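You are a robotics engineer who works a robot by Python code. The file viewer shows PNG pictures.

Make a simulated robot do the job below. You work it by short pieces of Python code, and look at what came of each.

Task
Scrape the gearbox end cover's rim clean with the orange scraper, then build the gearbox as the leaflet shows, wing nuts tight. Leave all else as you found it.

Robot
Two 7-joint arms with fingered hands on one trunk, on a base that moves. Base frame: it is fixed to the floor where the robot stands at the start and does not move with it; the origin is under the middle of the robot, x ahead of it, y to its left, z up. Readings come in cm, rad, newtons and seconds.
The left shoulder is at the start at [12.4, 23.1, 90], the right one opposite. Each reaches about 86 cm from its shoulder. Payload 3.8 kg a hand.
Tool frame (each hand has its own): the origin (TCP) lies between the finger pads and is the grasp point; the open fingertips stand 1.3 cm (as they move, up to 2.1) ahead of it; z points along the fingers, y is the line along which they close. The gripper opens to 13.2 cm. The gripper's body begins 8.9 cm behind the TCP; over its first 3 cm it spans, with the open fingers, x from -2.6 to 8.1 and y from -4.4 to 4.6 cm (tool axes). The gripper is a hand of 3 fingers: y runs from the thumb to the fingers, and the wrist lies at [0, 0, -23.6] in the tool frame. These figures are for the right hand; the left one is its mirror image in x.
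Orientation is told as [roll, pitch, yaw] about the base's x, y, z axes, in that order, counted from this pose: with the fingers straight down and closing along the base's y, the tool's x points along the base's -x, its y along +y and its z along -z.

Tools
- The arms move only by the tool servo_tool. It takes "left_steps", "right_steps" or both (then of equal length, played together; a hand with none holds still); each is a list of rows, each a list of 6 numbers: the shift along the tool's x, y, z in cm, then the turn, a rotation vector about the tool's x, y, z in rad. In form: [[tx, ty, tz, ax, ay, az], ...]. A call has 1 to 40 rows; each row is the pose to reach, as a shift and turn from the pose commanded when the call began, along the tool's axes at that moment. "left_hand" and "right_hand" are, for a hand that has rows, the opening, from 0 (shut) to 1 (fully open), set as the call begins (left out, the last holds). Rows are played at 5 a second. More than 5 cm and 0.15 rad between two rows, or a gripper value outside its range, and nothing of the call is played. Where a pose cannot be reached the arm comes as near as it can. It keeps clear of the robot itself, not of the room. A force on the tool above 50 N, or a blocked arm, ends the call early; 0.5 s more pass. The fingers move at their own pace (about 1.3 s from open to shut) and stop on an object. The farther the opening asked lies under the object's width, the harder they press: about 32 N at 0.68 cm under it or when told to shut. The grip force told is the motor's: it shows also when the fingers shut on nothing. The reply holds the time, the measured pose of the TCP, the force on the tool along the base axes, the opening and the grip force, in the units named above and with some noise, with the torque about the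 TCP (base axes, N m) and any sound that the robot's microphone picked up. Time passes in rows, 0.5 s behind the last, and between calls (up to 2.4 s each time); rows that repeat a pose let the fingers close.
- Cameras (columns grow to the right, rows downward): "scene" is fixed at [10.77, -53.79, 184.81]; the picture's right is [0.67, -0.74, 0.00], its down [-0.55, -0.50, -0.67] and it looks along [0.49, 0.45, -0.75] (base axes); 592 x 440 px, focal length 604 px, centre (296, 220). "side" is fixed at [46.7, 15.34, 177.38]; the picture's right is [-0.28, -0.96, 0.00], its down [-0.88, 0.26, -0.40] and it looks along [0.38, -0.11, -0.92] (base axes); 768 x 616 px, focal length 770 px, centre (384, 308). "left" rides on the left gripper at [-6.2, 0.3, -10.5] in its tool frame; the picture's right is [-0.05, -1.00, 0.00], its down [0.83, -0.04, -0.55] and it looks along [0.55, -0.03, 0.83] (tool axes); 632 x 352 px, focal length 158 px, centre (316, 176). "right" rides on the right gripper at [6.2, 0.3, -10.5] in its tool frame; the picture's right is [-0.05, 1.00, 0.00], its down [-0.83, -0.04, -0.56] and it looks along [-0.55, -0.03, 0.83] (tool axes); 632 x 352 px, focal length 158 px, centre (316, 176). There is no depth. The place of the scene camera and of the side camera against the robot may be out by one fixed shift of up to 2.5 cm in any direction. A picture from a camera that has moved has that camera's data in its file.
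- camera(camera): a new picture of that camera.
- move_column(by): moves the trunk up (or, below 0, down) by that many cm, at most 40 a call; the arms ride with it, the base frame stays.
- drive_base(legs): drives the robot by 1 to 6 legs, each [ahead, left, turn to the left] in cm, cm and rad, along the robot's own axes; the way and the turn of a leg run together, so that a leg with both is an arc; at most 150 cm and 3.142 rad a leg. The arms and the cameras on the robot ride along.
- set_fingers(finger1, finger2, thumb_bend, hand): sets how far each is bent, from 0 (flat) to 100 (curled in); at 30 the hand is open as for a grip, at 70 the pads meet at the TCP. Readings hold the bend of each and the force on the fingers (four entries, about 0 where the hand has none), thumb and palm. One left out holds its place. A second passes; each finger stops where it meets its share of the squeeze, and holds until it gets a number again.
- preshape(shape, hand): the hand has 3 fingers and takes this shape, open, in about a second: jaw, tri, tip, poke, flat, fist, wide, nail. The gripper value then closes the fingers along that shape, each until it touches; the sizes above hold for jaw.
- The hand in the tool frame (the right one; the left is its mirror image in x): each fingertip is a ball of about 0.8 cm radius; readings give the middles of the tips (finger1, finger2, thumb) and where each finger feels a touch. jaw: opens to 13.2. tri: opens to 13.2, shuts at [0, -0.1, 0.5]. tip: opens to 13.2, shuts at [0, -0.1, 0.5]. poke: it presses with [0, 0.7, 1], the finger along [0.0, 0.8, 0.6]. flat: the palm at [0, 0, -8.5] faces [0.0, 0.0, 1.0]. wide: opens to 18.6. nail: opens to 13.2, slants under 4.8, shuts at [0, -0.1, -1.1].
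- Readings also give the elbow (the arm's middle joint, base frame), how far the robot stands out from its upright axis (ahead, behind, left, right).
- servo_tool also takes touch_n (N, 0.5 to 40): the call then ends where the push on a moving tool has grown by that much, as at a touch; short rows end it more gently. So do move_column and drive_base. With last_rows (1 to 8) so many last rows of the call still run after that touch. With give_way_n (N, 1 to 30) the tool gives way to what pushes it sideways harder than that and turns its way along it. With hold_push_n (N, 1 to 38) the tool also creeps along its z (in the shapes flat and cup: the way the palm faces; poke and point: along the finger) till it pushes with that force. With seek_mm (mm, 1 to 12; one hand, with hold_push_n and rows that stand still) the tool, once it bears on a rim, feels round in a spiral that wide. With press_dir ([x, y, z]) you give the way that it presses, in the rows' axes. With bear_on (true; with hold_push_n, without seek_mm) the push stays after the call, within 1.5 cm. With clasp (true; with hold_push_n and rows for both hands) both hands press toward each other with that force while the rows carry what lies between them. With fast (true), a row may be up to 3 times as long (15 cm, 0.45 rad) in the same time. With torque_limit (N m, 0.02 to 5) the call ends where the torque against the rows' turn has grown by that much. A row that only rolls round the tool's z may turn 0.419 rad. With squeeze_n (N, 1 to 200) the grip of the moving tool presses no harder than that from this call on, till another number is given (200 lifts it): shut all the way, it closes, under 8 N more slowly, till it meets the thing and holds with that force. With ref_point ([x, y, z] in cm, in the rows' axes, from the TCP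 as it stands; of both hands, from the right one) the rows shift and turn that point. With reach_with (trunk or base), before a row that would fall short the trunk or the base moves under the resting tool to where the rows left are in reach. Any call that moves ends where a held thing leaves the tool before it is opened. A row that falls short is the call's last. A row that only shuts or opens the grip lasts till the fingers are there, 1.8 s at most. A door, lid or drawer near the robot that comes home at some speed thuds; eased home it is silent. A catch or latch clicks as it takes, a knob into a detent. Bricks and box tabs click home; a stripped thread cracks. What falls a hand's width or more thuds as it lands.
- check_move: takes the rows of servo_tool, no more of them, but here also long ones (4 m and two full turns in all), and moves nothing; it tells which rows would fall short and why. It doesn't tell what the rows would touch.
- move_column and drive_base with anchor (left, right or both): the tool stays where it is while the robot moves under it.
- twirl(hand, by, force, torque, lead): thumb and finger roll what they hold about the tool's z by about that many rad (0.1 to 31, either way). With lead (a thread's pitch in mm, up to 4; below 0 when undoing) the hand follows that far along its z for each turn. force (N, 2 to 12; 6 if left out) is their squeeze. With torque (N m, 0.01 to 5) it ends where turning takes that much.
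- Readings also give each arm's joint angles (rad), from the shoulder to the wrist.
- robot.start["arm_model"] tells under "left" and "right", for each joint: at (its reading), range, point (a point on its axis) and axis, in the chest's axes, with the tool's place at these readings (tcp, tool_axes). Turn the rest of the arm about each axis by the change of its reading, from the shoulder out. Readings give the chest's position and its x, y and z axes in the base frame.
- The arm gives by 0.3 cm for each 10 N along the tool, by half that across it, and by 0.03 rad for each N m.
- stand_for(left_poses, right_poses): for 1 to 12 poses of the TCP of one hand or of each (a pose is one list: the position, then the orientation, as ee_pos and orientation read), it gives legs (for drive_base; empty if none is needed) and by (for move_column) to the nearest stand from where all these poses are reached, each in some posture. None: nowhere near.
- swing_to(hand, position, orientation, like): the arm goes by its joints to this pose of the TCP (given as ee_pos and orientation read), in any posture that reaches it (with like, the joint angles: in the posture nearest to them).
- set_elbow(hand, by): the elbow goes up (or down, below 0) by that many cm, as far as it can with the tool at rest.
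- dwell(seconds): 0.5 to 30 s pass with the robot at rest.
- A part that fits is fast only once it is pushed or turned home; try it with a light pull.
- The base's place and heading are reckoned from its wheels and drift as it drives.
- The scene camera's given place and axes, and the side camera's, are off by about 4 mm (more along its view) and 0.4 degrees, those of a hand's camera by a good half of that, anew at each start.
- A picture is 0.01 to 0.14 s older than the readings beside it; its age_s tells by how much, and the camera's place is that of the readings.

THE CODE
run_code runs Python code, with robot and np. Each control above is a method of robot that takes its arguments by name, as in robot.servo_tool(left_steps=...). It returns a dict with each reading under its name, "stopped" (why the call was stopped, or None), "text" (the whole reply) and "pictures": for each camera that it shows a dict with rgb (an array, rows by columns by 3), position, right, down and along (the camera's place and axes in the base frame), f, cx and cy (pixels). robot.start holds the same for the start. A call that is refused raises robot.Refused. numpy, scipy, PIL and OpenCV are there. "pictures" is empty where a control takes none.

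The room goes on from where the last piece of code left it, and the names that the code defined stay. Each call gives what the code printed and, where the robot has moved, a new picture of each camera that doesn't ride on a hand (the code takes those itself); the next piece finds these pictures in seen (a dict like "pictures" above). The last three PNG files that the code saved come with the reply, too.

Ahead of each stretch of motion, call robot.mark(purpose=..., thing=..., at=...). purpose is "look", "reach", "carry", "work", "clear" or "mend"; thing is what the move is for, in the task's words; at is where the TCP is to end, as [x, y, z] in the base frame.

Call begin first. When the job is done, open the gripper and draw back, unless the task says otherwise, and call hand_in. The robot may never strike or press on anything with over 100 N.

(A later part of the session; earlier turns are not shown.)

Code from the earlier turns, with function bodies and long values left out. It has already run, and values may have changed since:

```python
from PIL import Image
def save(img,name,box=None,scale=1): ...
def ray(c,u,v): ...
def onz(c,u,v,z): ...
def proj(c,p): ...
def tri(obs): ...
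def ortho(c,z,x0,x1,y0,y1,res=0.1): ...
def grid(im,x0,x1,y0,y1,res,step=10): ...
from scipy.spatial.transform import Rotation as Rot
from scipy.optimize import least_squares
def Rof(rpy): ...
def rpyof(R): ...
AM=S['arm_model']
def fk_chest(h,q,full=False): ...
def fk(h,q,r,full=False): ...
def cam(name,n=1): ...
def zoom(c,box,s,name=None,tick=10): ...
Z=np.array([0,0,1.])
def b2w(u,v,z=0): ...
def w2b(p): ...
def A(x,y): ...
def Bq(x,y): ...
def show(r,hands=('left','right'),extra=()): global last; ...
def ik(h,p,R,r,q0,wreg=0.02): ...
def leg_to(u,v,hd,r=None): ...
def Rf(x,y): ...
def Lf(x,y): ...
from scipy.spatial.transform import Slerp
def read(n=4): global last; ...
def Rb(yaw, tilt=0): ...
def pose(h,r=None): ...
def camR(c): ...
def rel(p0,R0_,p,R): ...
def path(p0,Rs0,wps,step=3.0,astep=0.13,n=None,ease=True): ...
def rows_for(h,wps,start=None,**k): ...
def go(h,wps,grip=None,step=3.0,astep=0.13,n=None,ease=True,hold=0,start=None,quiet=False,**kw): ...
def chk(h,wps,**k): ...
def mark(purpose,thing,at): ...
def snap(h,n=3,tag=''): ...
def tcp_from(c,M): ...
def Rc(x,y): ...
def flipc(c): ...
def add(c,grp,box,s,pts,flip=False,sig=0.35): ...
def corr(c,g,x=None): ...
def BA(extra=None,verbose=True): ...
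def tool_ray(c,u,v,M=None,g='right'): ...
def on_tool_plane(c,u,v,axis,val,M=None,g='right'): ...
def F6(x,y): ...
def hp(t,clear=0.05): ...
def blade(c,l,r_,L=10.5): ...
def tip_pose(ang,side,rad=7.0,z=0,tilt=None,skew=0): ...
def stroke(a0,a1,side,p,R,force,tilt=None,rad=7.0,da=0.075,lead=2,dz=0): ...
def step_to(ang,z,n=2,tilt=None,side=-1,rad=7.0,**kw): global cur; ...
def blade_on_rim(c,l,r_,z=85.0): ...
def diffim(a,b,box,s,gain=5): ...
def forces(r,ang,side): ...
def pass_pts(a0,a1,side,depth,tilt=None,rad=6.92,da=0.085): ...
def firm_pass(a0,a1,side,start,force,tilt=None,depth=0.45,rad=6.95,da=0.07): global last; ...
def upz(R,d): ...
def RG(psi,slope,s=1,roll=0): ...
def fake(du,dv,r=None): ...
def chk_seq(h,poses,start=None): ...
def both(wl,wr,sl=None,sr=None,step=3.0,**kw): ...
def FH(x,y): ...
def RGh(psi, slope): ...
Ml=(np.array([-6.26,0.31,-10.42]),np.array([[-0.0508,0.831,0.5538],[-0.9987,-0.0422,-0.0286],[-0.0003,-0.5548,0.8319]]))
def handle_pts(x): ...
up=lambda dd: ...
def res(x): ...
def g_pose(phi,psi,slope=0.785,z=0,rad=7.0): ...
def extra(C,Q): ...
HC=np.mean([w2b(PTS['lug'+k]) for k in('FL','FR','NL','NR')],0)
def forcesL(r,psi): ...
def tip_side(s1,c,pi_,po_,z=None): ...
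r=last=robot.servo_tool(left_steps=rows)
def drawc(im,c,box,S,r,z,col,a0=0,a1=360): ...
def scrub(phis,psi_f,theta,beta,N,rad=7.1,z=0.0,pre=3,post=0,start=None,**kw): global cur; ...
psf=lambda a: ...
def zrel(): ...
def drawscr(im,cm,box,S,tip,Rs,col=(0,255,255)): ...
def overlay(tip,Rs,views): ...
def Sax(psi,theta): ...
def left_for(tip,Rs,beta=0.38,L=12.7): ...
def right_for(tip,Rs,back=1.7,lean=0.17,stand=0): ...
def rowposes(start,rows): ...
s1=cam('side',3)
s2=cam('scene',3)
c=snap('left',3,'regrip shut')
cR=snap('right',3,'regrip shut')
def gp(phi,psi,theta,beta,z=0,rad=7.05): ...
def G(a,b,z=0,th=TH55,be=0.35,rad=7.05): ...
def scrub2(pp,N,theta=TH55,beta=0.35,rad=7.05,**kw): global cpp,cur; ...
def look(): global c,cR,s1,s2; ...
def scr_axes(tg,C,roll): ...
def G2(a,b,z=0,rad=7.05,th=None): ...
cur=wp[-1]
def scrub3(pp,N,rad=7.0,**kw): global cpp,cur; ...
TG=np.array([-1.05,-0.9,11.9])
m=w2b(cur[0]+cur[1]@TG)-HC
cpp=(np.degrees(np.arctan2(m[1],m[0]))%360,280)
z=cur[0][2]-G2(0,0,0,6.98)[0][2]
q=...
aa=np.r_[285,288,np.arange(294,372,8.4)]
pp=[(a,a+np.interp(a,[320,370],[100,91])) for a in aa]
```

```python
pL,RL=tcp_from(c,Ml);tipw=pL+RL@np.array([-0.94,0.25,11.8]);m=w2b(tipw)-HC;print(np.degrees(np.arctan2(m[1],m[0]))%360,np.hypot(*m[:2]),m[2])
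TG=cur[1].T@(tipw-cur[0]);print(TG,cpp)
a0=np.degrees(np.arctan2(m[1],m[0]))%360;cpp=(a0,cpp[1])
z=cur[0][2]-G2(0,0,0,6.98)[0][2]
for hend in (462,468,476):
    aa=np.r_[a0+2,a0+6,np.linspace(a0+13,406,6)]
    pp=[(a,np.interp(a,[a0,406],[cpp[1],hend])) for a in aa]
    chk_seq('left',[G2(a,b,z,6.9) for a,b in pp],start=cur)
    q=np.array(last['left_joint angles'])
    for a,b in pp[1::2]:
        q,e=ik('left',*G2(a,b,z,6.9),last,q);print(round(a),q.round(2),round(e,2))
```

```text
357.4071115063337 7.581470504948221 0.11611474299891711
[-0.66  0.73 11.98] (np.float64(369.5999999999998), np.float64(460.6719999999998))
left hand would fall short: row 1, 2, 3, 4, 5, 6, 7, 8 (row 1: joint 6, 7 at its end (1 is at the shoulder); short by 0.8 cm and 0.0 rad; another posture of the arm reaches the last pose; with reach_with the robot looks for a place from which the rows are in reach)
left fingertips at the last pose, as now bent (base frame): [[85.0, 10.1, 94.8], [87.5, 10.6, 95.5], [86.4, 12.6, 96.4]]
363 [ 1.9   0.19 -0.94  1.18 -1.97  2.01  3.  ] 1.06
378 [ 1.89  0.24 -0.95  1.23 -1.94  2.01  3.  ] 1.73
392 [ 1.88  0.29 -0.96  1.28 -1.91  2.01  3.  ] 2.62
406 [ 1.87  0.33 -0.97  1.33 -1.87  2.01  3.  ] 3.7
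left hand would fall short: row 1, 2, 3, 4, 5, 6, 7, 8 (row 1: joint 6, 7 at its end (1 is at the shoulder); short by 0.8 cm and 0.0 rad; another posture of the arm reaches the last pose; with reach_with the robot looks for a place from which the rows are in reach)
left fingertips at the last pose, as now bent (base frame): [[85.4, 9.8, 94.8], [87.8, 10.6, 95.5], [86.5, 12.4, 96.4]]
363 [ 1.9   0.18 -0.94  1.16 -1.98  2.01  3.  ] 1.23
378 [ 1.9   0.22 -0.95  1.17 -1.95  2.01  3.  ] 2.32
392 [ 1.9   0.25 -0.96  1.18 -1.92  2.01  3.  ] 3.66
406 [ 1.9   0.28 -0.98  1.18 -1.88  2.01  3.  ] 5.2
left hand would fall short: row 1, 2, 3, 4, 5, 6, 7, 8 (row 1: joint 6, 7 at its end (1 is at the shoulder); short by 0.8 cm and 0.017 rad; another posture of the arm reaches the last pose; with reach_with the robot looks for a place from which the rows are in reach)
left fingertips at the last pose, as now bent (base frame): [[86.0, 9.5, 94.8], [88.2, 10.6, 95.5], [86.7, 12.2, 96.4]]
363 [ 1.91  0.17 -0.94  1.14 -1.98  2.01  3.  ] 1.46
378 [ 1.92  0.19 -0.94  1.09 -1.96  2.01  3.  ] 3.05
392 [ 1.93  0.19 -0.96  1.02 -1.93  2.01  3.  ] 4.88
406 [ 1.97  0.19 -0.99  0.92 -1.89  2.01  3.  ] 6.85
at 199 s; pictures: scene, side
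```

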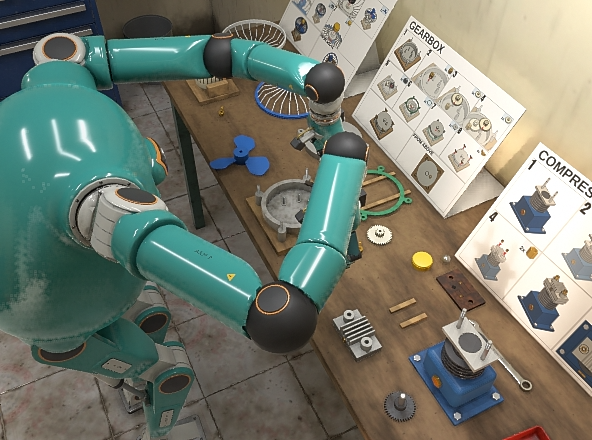

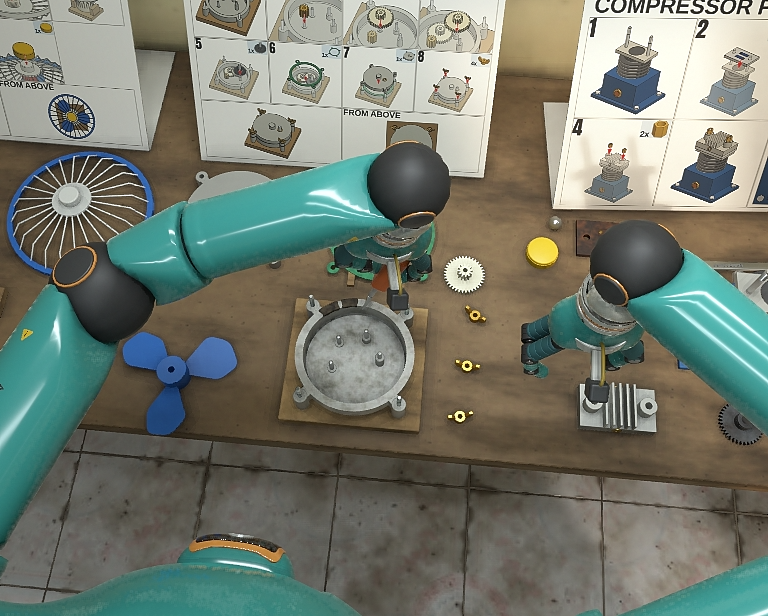

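```python
zoom(s1,(340,280,390,320),18,'a.png');zoom(c,(285,95,345,145),14,'b.png');zoom(flipc(cR),(145,145,195,190),16,'c.png')
print(last['left_elbow'],w2b(last['left_elbow']))
rg=np.array(AM['left']['range'])
def ikq3(p,R,q3,q0):
    def f(x):
        q=np.r_[x[:2],q3,x[2:]];pp,RR=fk('left',q,last);return np.r_[pp-p,30*Rot.from_matrix(RR@R.T).as_rotvec()]
    s=least_squares(f,np.r_[q0[:2],q0[3:]]);return np.r_[s.x[:2],q3,s.x[2:]]
q=np.array(last['left_joint angles'])
for q3 in np.arange(-0.96,-2.6,-0.25):
    q=ikq3(*cur,q3,q);print(q.round(2),w2b(fk('left',q,last,True)[2][3]))
```

```text
[84.22, 33.1, 112.11] [ 66.66  61.2  112.11]
[ 1.92  0.18 -0.96  1.17 -1.96  1.99  3.03] [ 66.21  60.88 112.28]
[ 2.05  0.26 -1.21  1.18 -1.7   1.82  3.08] [ 66.34  61.81 116.77]
[ 2.2   0.3  -1.46  1.18 -1.46  1.64  3.08] [ 65.58  61.72 121.19]
[ 2.35  0.3  -1.71  1.18 -1.22  1.48  3.04] [ 64.01  60.66 125.22]
[ 2.5   0.25 -1.96  1.18 -0.97  1.32  2.96] [ 61.75  58.7  128.58]
[ 2.64  0.17 -2.21  1.17 -0.68  1.19  2.83] [ 58.93  55.95 130.96]
[ 2.76  0.05 -2.46  1.17 -0.34  1.1   2.65] [ 55.77  52.61 132.05]
at 199 s; pictures: a.png, b.png, c.png
```

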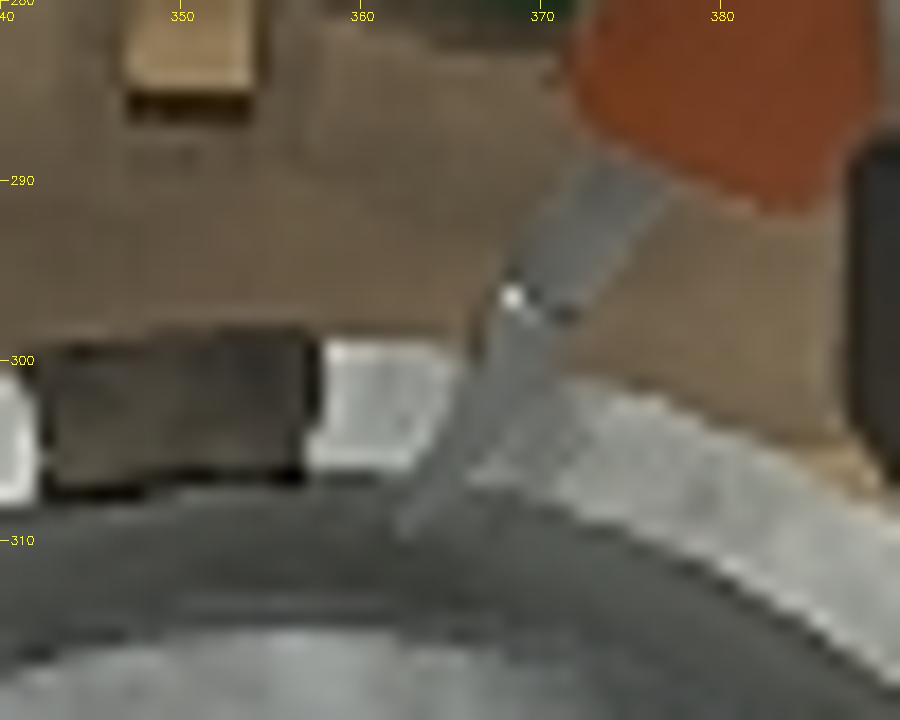

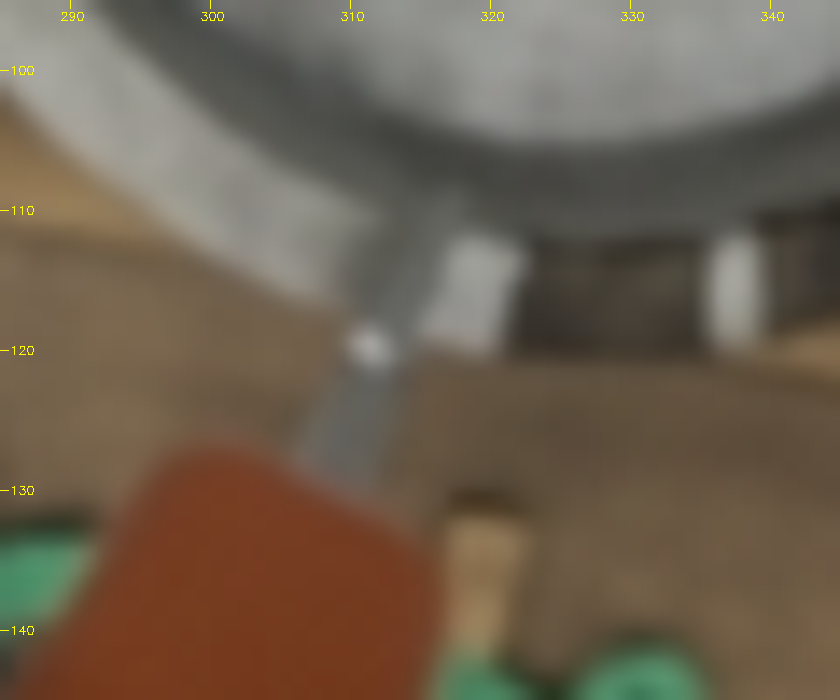

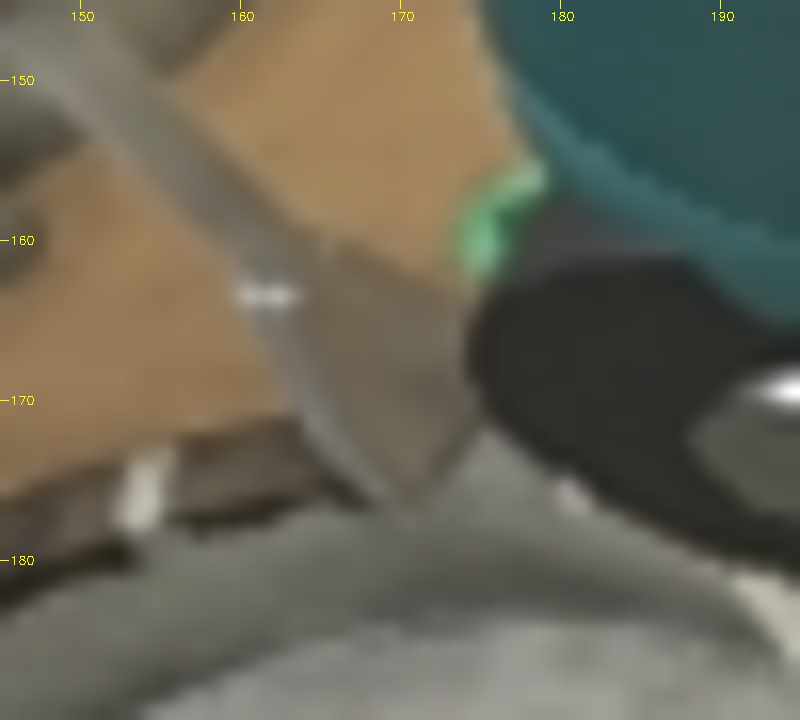

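```python
fR=flipc(corr(cR,'right'));cs=corr(s1,'side')
pi_,e2=tri([(fR,170.7,177.5),(cs,362.3,310)]);print(w2b(pi_),e2)
tipw=pi_+0.96*(RL@np.array([0.88,0.46,0.1]));print('tip in L',RL.T@(tipw-pL))
m=w2b(tipw)-HC;a0=np.degrees(np.arctan2(m[1],m[0]))%360;print(a0,np.hypot(*m[:2]),m[2])
TG=cur[1].T@(tipw-cur[0]);print(TG);cpp=(a0,cpp[1])
z=cur[0][2]-G2(0,0,0,6.98)[0][2]
for hend in (450,454,457):
    aa=np.r_[a0+2,a0+6,np.linspace(a0+13,404,6)]
    pp=[(a,np.interp(a,[a0,a0+13],[cpp[1]-1,hend])) for a in aa]
    chk_seq('left',[G2(a,b,z,6.95) for a,b in pp],start=cur)
```

```text
[78.34 38.93 84.93] [array([ 0.1, -0.1]), array([-0.1,  0.2])]
tip in L [-1.6   0.49 11.83]
354.49005056510725 7.015496008672735 -0.054750955173474836
[-1.32  0.97 12.01]
every row is in reach
left fingertips at the last pose, as now bent (base frame): [[85.1, 10.6, 94.8], [87.7, 10.6, 95.5], [87.1, 12.7, 96.4]]
left hand would fall short: row 8 (row 8: joint 6, 7 at its end (1 is at the shoulder); short by 1.0 cm and 0.0 rad; another posture of the arm reaches the last pose; with reach_with the robot looks for a place from which the rows are in reach)
left fingertips at the last pose, as now bent (base frame): [[85.4, 10.4, 94.8], [87.9, 10.6, 95.5], [87.1, 12.7, 96.4]]
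left hand would fall short: row 6, 7, 8 (row 6: joint 6, 7 at its end (1 is at the shoulder); short by 0.9 cm and 0.0 rad; another posture of the arm reaches the last pose; with reach_with the robot looks for a place from which the rows are in reach)
left fingertips at the last pose, as now bent (base frame): [[85.5, 10.2, 94.8], [88.0, 10.6, 95.5], [87.1, 12.6, 96.4]]
at 199 s; pictures: scene, side
```

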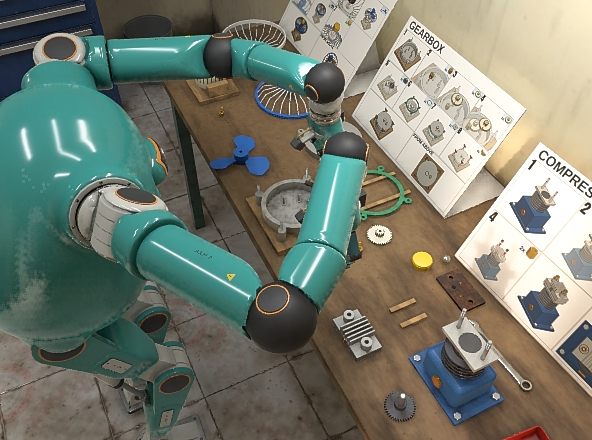

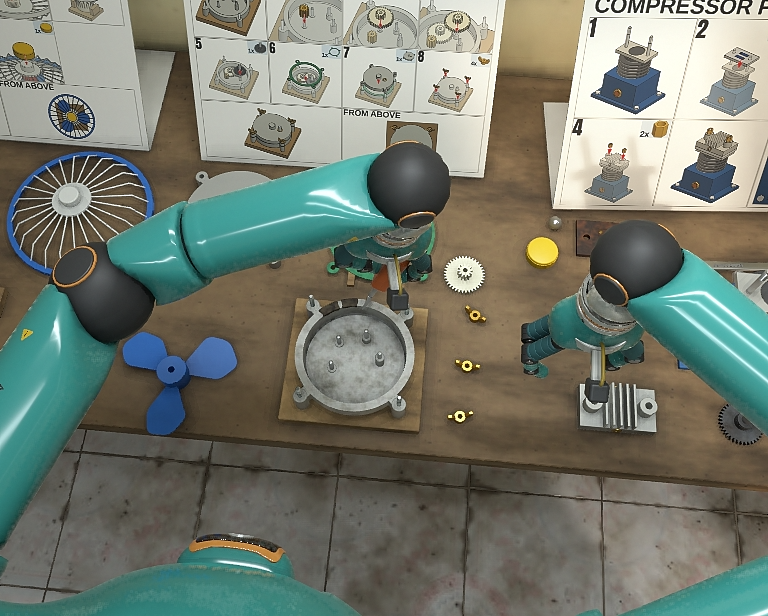

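```python
aa=np.r_[a0+2,a0+6,np.linspace(a0+13,404,6)]
pp=[(a,np.interp(a,[a0,a0+21],[cpp[1]-1,451])) for a in aa]
r=scrub3(pp,14,rad=6.98)
look()
```

```text
rows 8
t 200.8 stopped: None
left pos [87.13 12.74 96.9 ] rpy [-0.128  0.172  2.767] F [-3.8, -1.7, 11.8] T [-0.52, 0.2, -0.09] open 2.02 grip 21.9 q [ 1.8   0.38 -0.93  1.54 -1.9   2.01  2.99]
  | left joints allow a turn about the tool's z of: [5.934, 0.0]
t 200.8 Fn 12.7 Ffwd -2.9 Fleft 3.0 Tpitch 0.557 None [[-1.2, 3.29, 0.76], [1.19, 1.99, 0.51], [0.0, 0.05, -0.2]] [20.0, 8.4, 0.0, 0.0, 15.3, 0.0] [[-1.0, 2.85, 0.84], [0.67, 1.86, 1.18], [-0.21, 0.57, -0.29]] [] [ 1.8   0.38 -0.93  1.54 -1.9   2.01  2.99]
bench [76.7  43.25 96.9 ] plan [76.56 43.31 96.99]
at 201 s; pictures: scene, side, a.png, b.png, c.png
```

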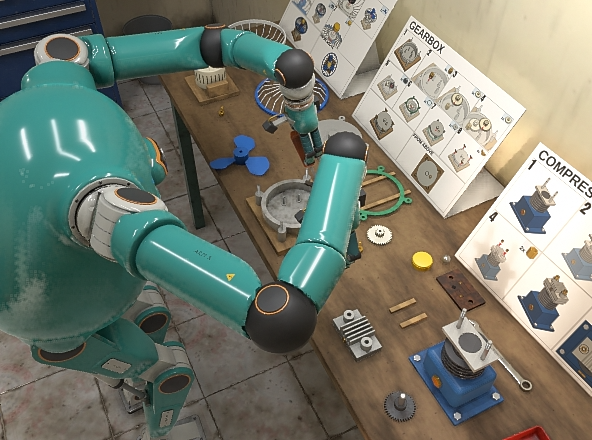

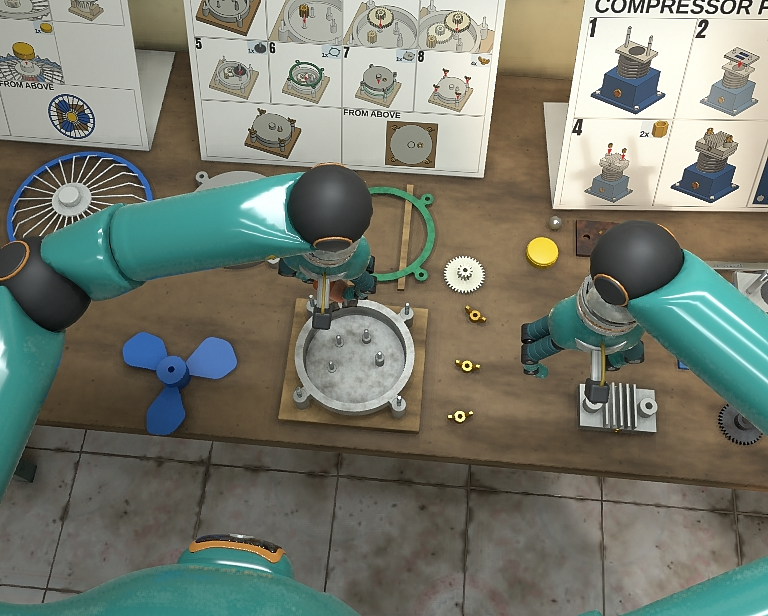

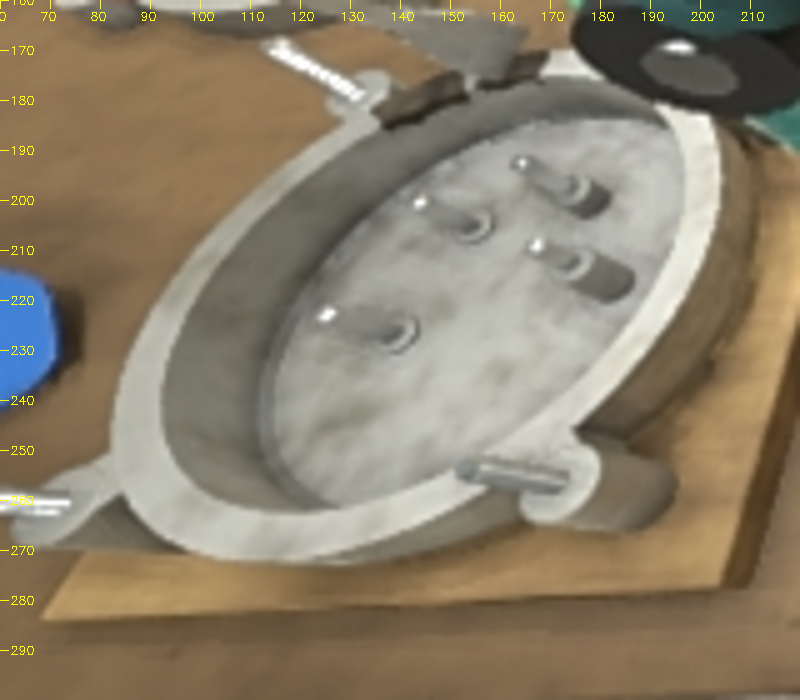

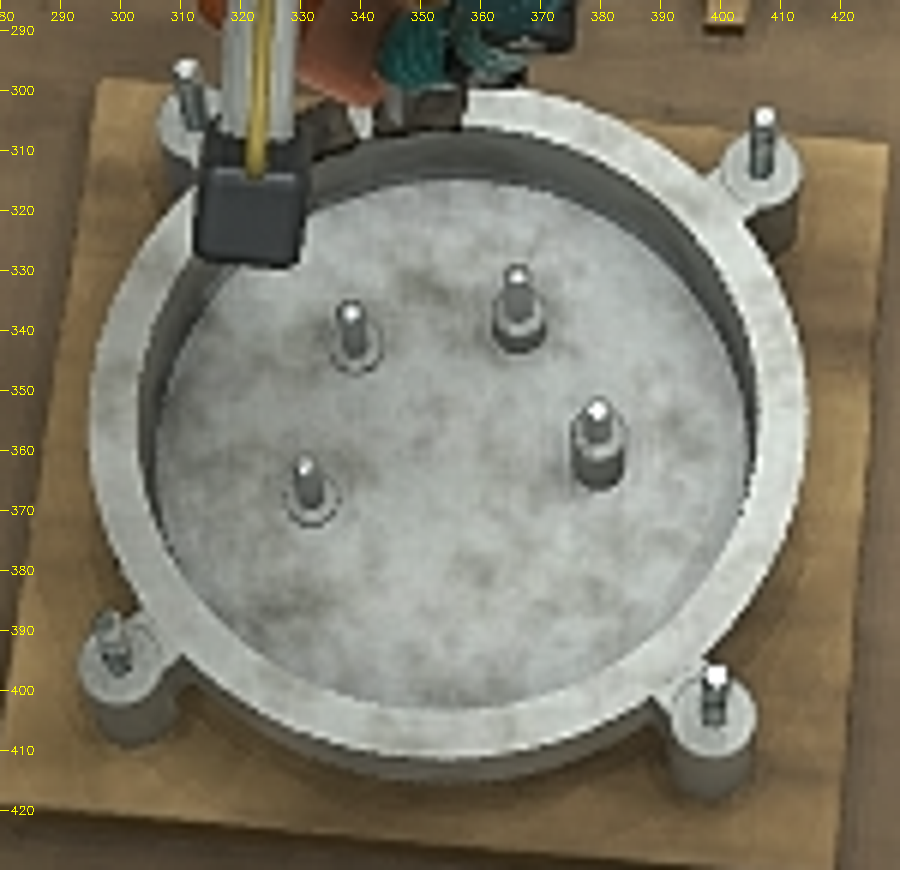

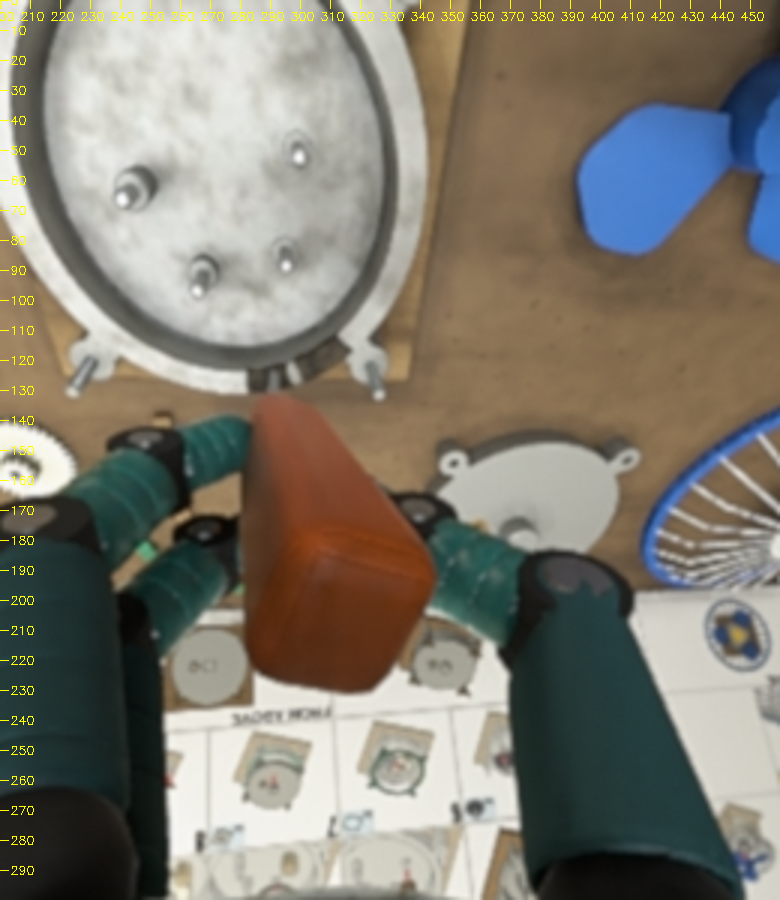

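```python
zoom(s1,(325,280,375,320),18,'a.png');zoom(flipc(cR),(60,100,200,200),8,'b.png');zoom(s2,(270,110,340,195),12,'c.png')
```

```text
at 201 s; pictures: a.png, b.png, c.png
```

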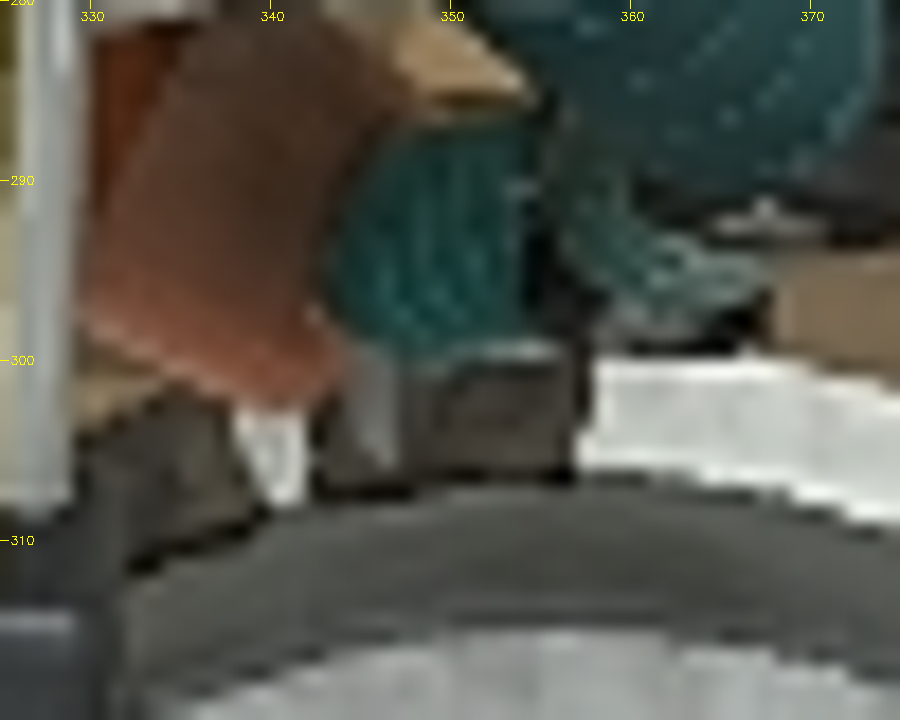

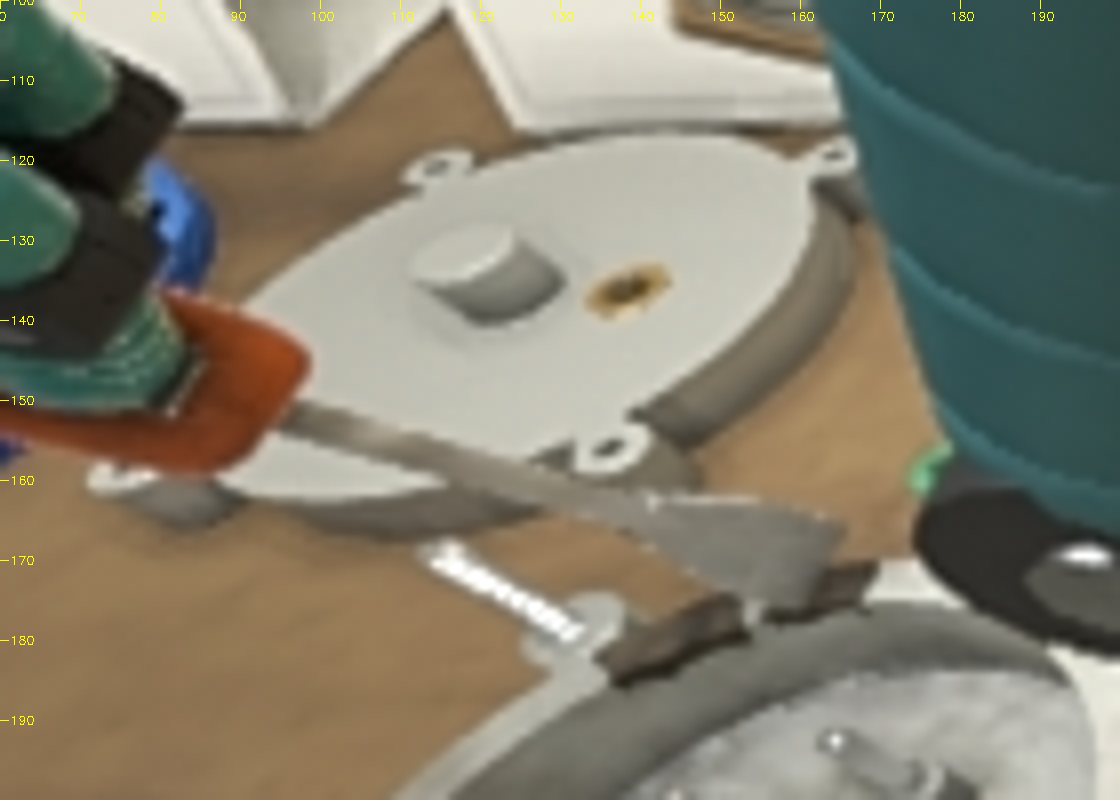

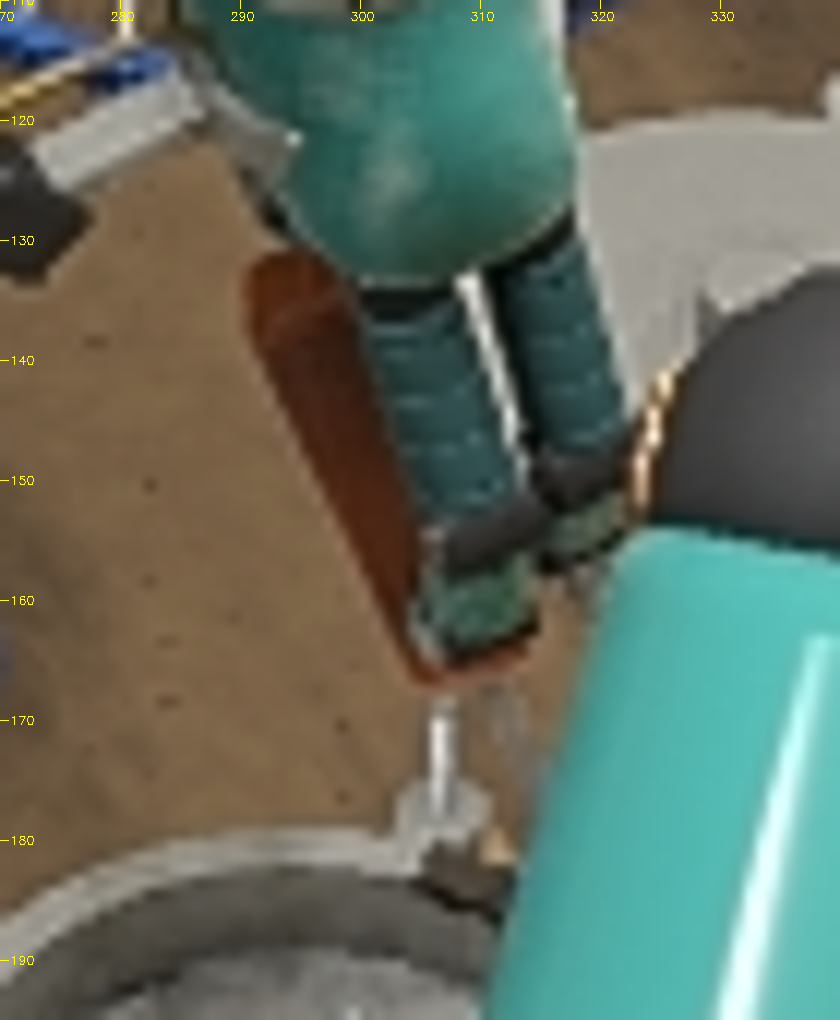

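```python
fR=flipc(corr(cR,'right'));cs=corr(s1,'side');pL,RL=tcp_from(c,Ml)
pi_,e2=tri([(fR,160.5,176),(cs,346.8,306.2)]);print(w2b(pi_),e2)
Cw=pL+RL@np.array([-0.6,1.7,0.2])
o_,d_=ray(fR,165.7,165.7);ts=np.linspace(20,50,3001);P_=o_+ts[:,None]*d_
er=np.abs(np.linalg.norm(P_-pi_,axis=1)-1.92)+np.abs(np.linalg.norm(P_-Cw,axis=1)-np.linalg.norm(pi_-Cw))*0.5;po=P_[er.argmin()];print(w2b(po),er.min())
tipw=(po+pi_)/2;tg=RL.T@(tipw-pL);print('tip in L',tg,'edge',RL.T@(po-pi_)/1.92)
a=(tipw-Cw);print(np.linalg.norm(a));a/=np.linalg.norm(a);e=po-pi_;e-=a*(e@a);e/=np.linalg.norm(e);Rs=np.array([e,np.cross(a,e),a]).T
print([w2b(x) for x in Rs.T]);print((RL.T@Rs).round(2))
m=w2b(tipw)-HC;print(np.degrees(np.arctan2(m[1],m[0]))%360,np.hypot(*m[:2]),m[2])
o=overlay(tipw,Rs,[(corr(c,'left'),(200,80,440,300),4),(fR,(0,90,200,200),6),(corr(s2,'scene'),(270,110,340,195),10)])
for im,n in zip(o,'abc'): Image.fromarray(im).save(n+'.png')
```

```text
[78.81 41.   84.77] [array([0., 0.]), array([ 0., -0.])]
[80.58 40.52 85.32] 0.011558900432615982
tip in L [ 0.67  3.94 11.69] edge [ 0.96  0.22 -0.15]
11.779005403200212
[array([ 0.93, -0.25,  0.29]), array([-0.26, -0.97, -0.01]), array([ 0.28, -0.07, -0.96])]
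[[ 0.96 -0.25  0.11]
 [ 0.23  0.96  0.19]
 [-0.15 -0.16  0.98]]
10.93517129797477 7.558125565713387 0.06749610330277278
at 201 s; pictures: a.png, b.png, c.png
```

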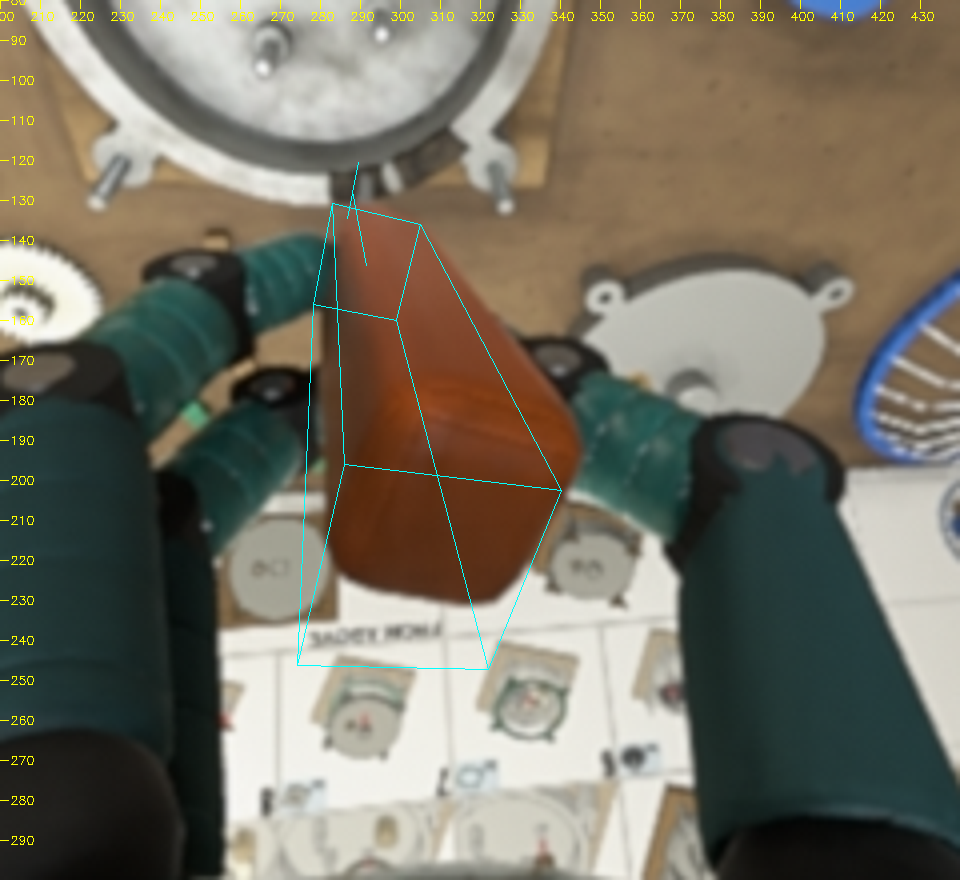

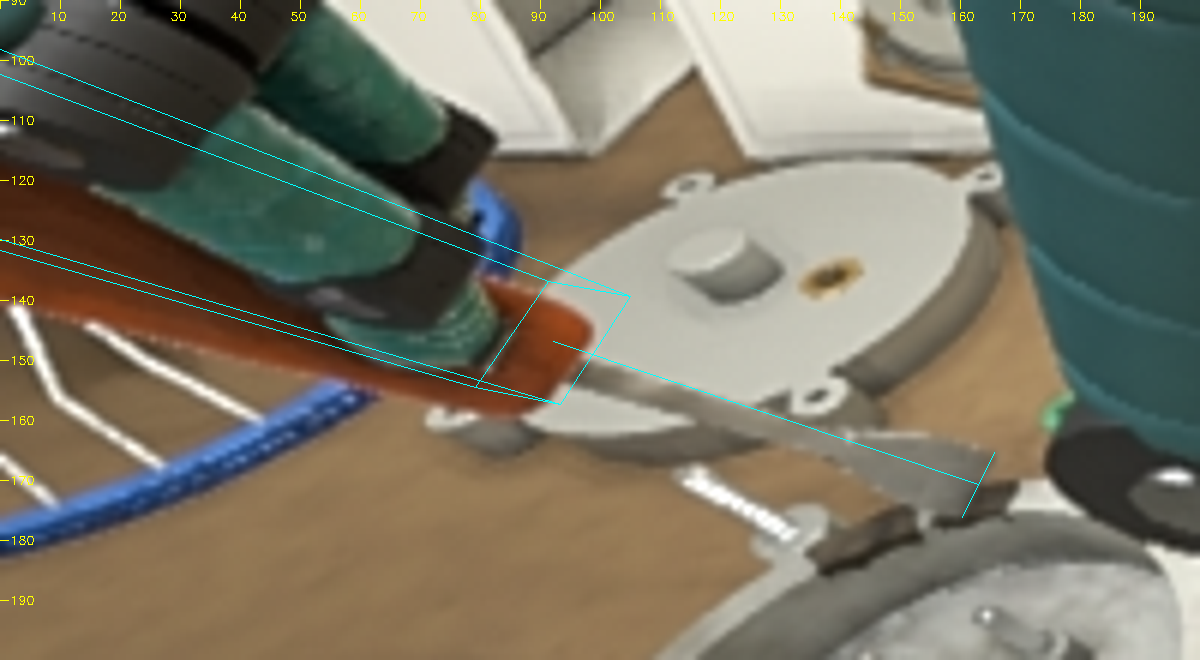

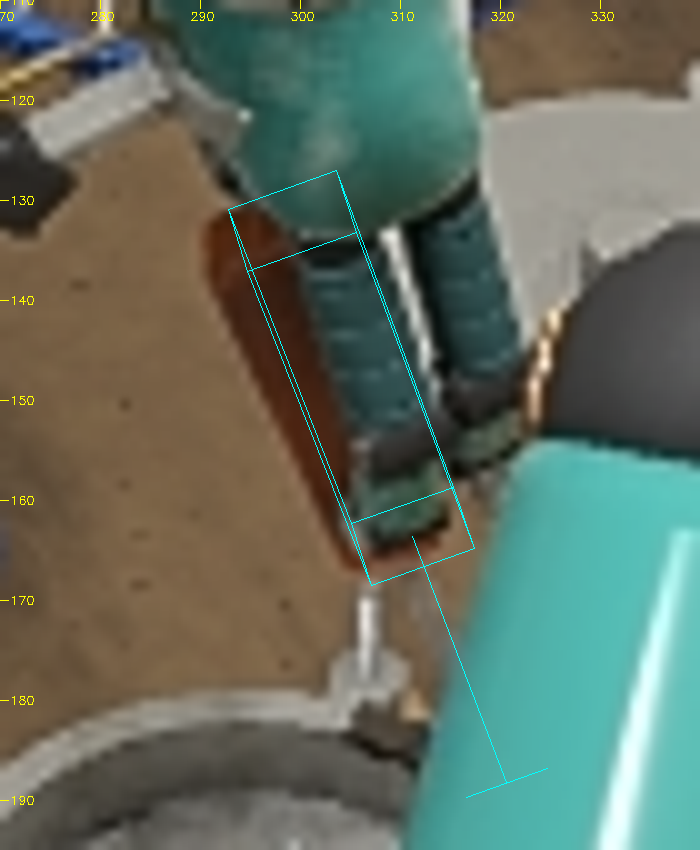

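```python
TG=np.array([0.45,3.6,11.7]);SL=scr_axes(TG,np.array([-0.75,1.7,0.2]),np.radians(21))
def G3(a,z=0,rad=7.0,th=69,skew=-20,lean=0.06):
    Rs=Sax(np.radians(a-90+skew),np.radians(th))
    hd=b2w(np.cos(np.radians(a-90+skew)),np.sin(np.radians(a-90+skew)))
    Rs=Rot.from_rotvec(hd*lean).as_matrix()@Rs
    R=Rs@SL.T
    return b2w(HC[0]+rad*np.cos(np.radians(a)),HC[1]+rad*np.sin(np.radians(a)),HC[2]+z)-R@TG,R
P_,R_=G3(47);print('axis',w2b(R_@SL[:,2]),'edge',w2b(R_@SL[:,0]),'hand z',w2b(R_[:,2]),w2b(P_))
st=(cur[0]-Z*0.38,cur[1])
wp=[(st[0]+Z*2.2,st[1])]
Rm=Slerp([0,1],Rot.from_matrix([st[1],R_]))
t0=st[0]+st[1]@TG;t1=G3(47,1.2,6.9)[0]+R_@TG
for s,dz in ((0.2,2.6),(0.5,3.0),(0.8,2.4),(1,0)):
    Rk=Rm(s).as_matrix();wp.append((t0+(t1-t0)*s+Z*dz-Rk@TG,Rk))
rows=rows_for('left',wp,start=st);print(len(rows),np.degrees(Rot.from_matrix(st[1].T@R_).magnitude()))
print(robot.check_move(left_steps=rows)['text'])
print(np.round([w2b(p+R@TG)-HC for p,R in rowposes(st,rows)],1).tolist())
chk_seq('left',wp+[G3(a) for a in (47,30,10,-10)],start=st)
```

```text
axis [ 0.21 -0.29 -0.93] edge [-0.89 -0.45 -0.06] hand z [ 0.39 -0.31 -0.86] [75.11 46.42 96.91]
21 129.64757395303002
every row is in reach
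left fingertips at the last pose, as now bent (base frame): [[86.9, 19.0, 95.6], [85.2, 17.0, 96.4], [86.9, 16.4, 98.0]]
[[6.8, 2.2, 0.9], [6.8, 2.2, 2.0], [6.7, 2.3, 2.3], [6.5, 2.5, 2.4], [6.4, 2.7, 2.5], [6.3, 2.9, 2.7], [6.2, 3.0, 2.9], [6.1, 3.2, 3.1], [6.0, 3.3, 3.3], [5.8, 3.5, 3.4], [5.7, 3.6, 3.4], [5.6, 3.8, 3.4], [5.5, 3.9, 3.4], [5.4, 4.1, 3.4], [5.3, 4.3, 3.4], [5.2, 4.4, 3.3], [5.1, 4.6, 3.2], [4.9, 4.7, 2.7], [4.8, 4.9, 2.1], [4.7, 5.0, 1.5], [4.7, 5.0, 1.2]]
left hand would fall short: row 9 (row 9: joint 3, 7 at its end (1 is at the shoulder); short by 1.0 cm and 2.217 rad; another posture of the arm reaches the last pose; with reach_with the robot looks for a place from which the rows are in reach)
left fingertips at the last pose, as now bent (base frame): [[91.6, 10.9, 94.4], [89.1, 11.3, 95.2], [89.4, 9.5, 96.8]]
at 201 s; pictures: scene, side
```

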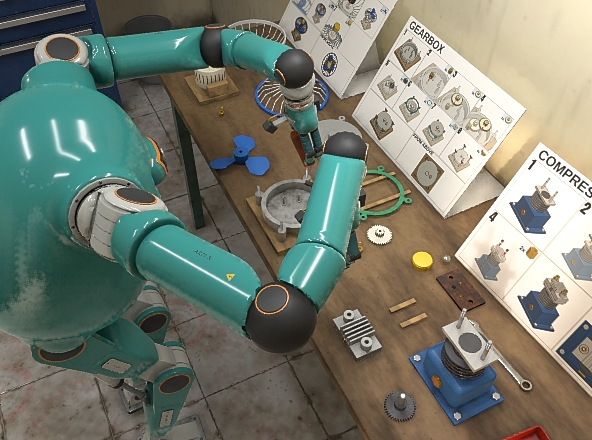

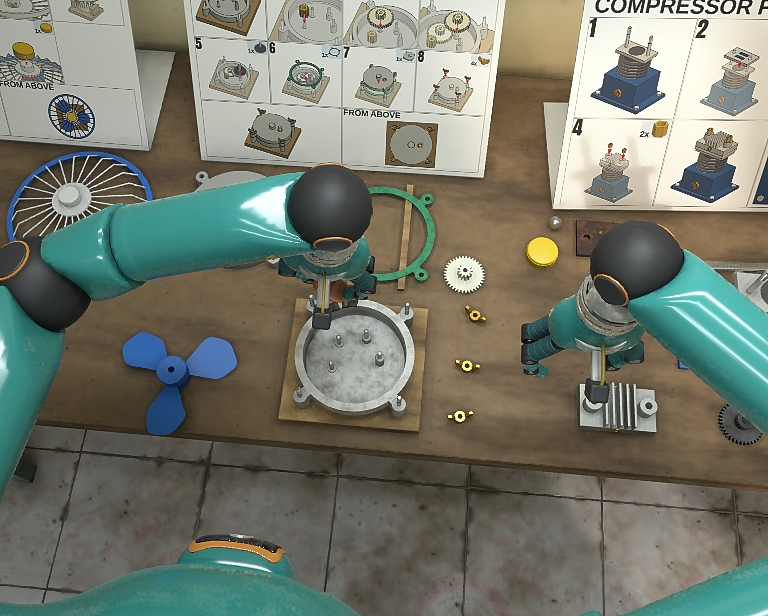

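```python
wp=[(st[0]+Z*2.2,st[1])]
t1=G3(47,2.9,6.8)[0]+R_@TG
for s,dz in ((0.2,2.0),(0.5,1.6),(1,0)):
    Rk=Rm(s).as_matrix();wp.append((t0+(t1-t0)*s+Z*dz-Rk@TG,Rk))
mark('mend','orange scraper',wp[-1][0])
r=go('left',wp,start=st,astep=0.14);cur=wp[-1];forcesL(r,0)
look()
pL,RL=tcp_from(c,Ml)
o=overlay(pL+RL@TG,RL@SL,[(corr(c,'left'),(200,80,440,300),4),(flipc(corr(cR,'right')),(20,120,200,220),6),(corr(s1,'side'),(280,270,360,340),12)])
for im,n in zip(o,'abc'): Image.fromarray(im).save(n+'.png')
```

```text
t 205.1 stopped: None
left pos [86.82 16.34 99.57] rpy [-0.528 -0.018  0.492] F [0.5, -0.3, -0.9] T [-0.02, 0.0, 0.03] open 1.89 grip 16.1 q [ 1.95  0.96 -1.22  2.13 -1.8   1.28  0.97]
  | left_bend: [55.0, 63.0, 74.0]
  | left_finger forces: [14.9, 2.5, 0.0, 0.0, 14.9, 0.0]
  | left_fingertips: [[-1.17, 3.11, 0.78], [1.14, 1.89, 0.52], [0.07, 0.18, -0.35]]
  | left joints allow a turn about the tool's z of: [4.014, -2.094]
  bench [75.12 46.5  99.57] rows 19
t 205.1 Fn 0.0 Ffwd 0.6 Fleft -0.1 Tpitch -0.007 None [[-1.17, 3.11, 0.78], [1.14, 1.89, 0.52], [0.07, 0.18, -0.35]] [14.9, 2.5, 0.0, 0.0, 14.9, 0.0] [[-0.99, 2.64, 0.63], [0.58, 1.72, 0.57], [-0.17, 0.68, -0.17]] [] [ 1.95  0.96 -1.22  2.13 -1.8   1.28  0.97]
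at 205 s; pictures: scene, side, a.png, b.png, c.png
```

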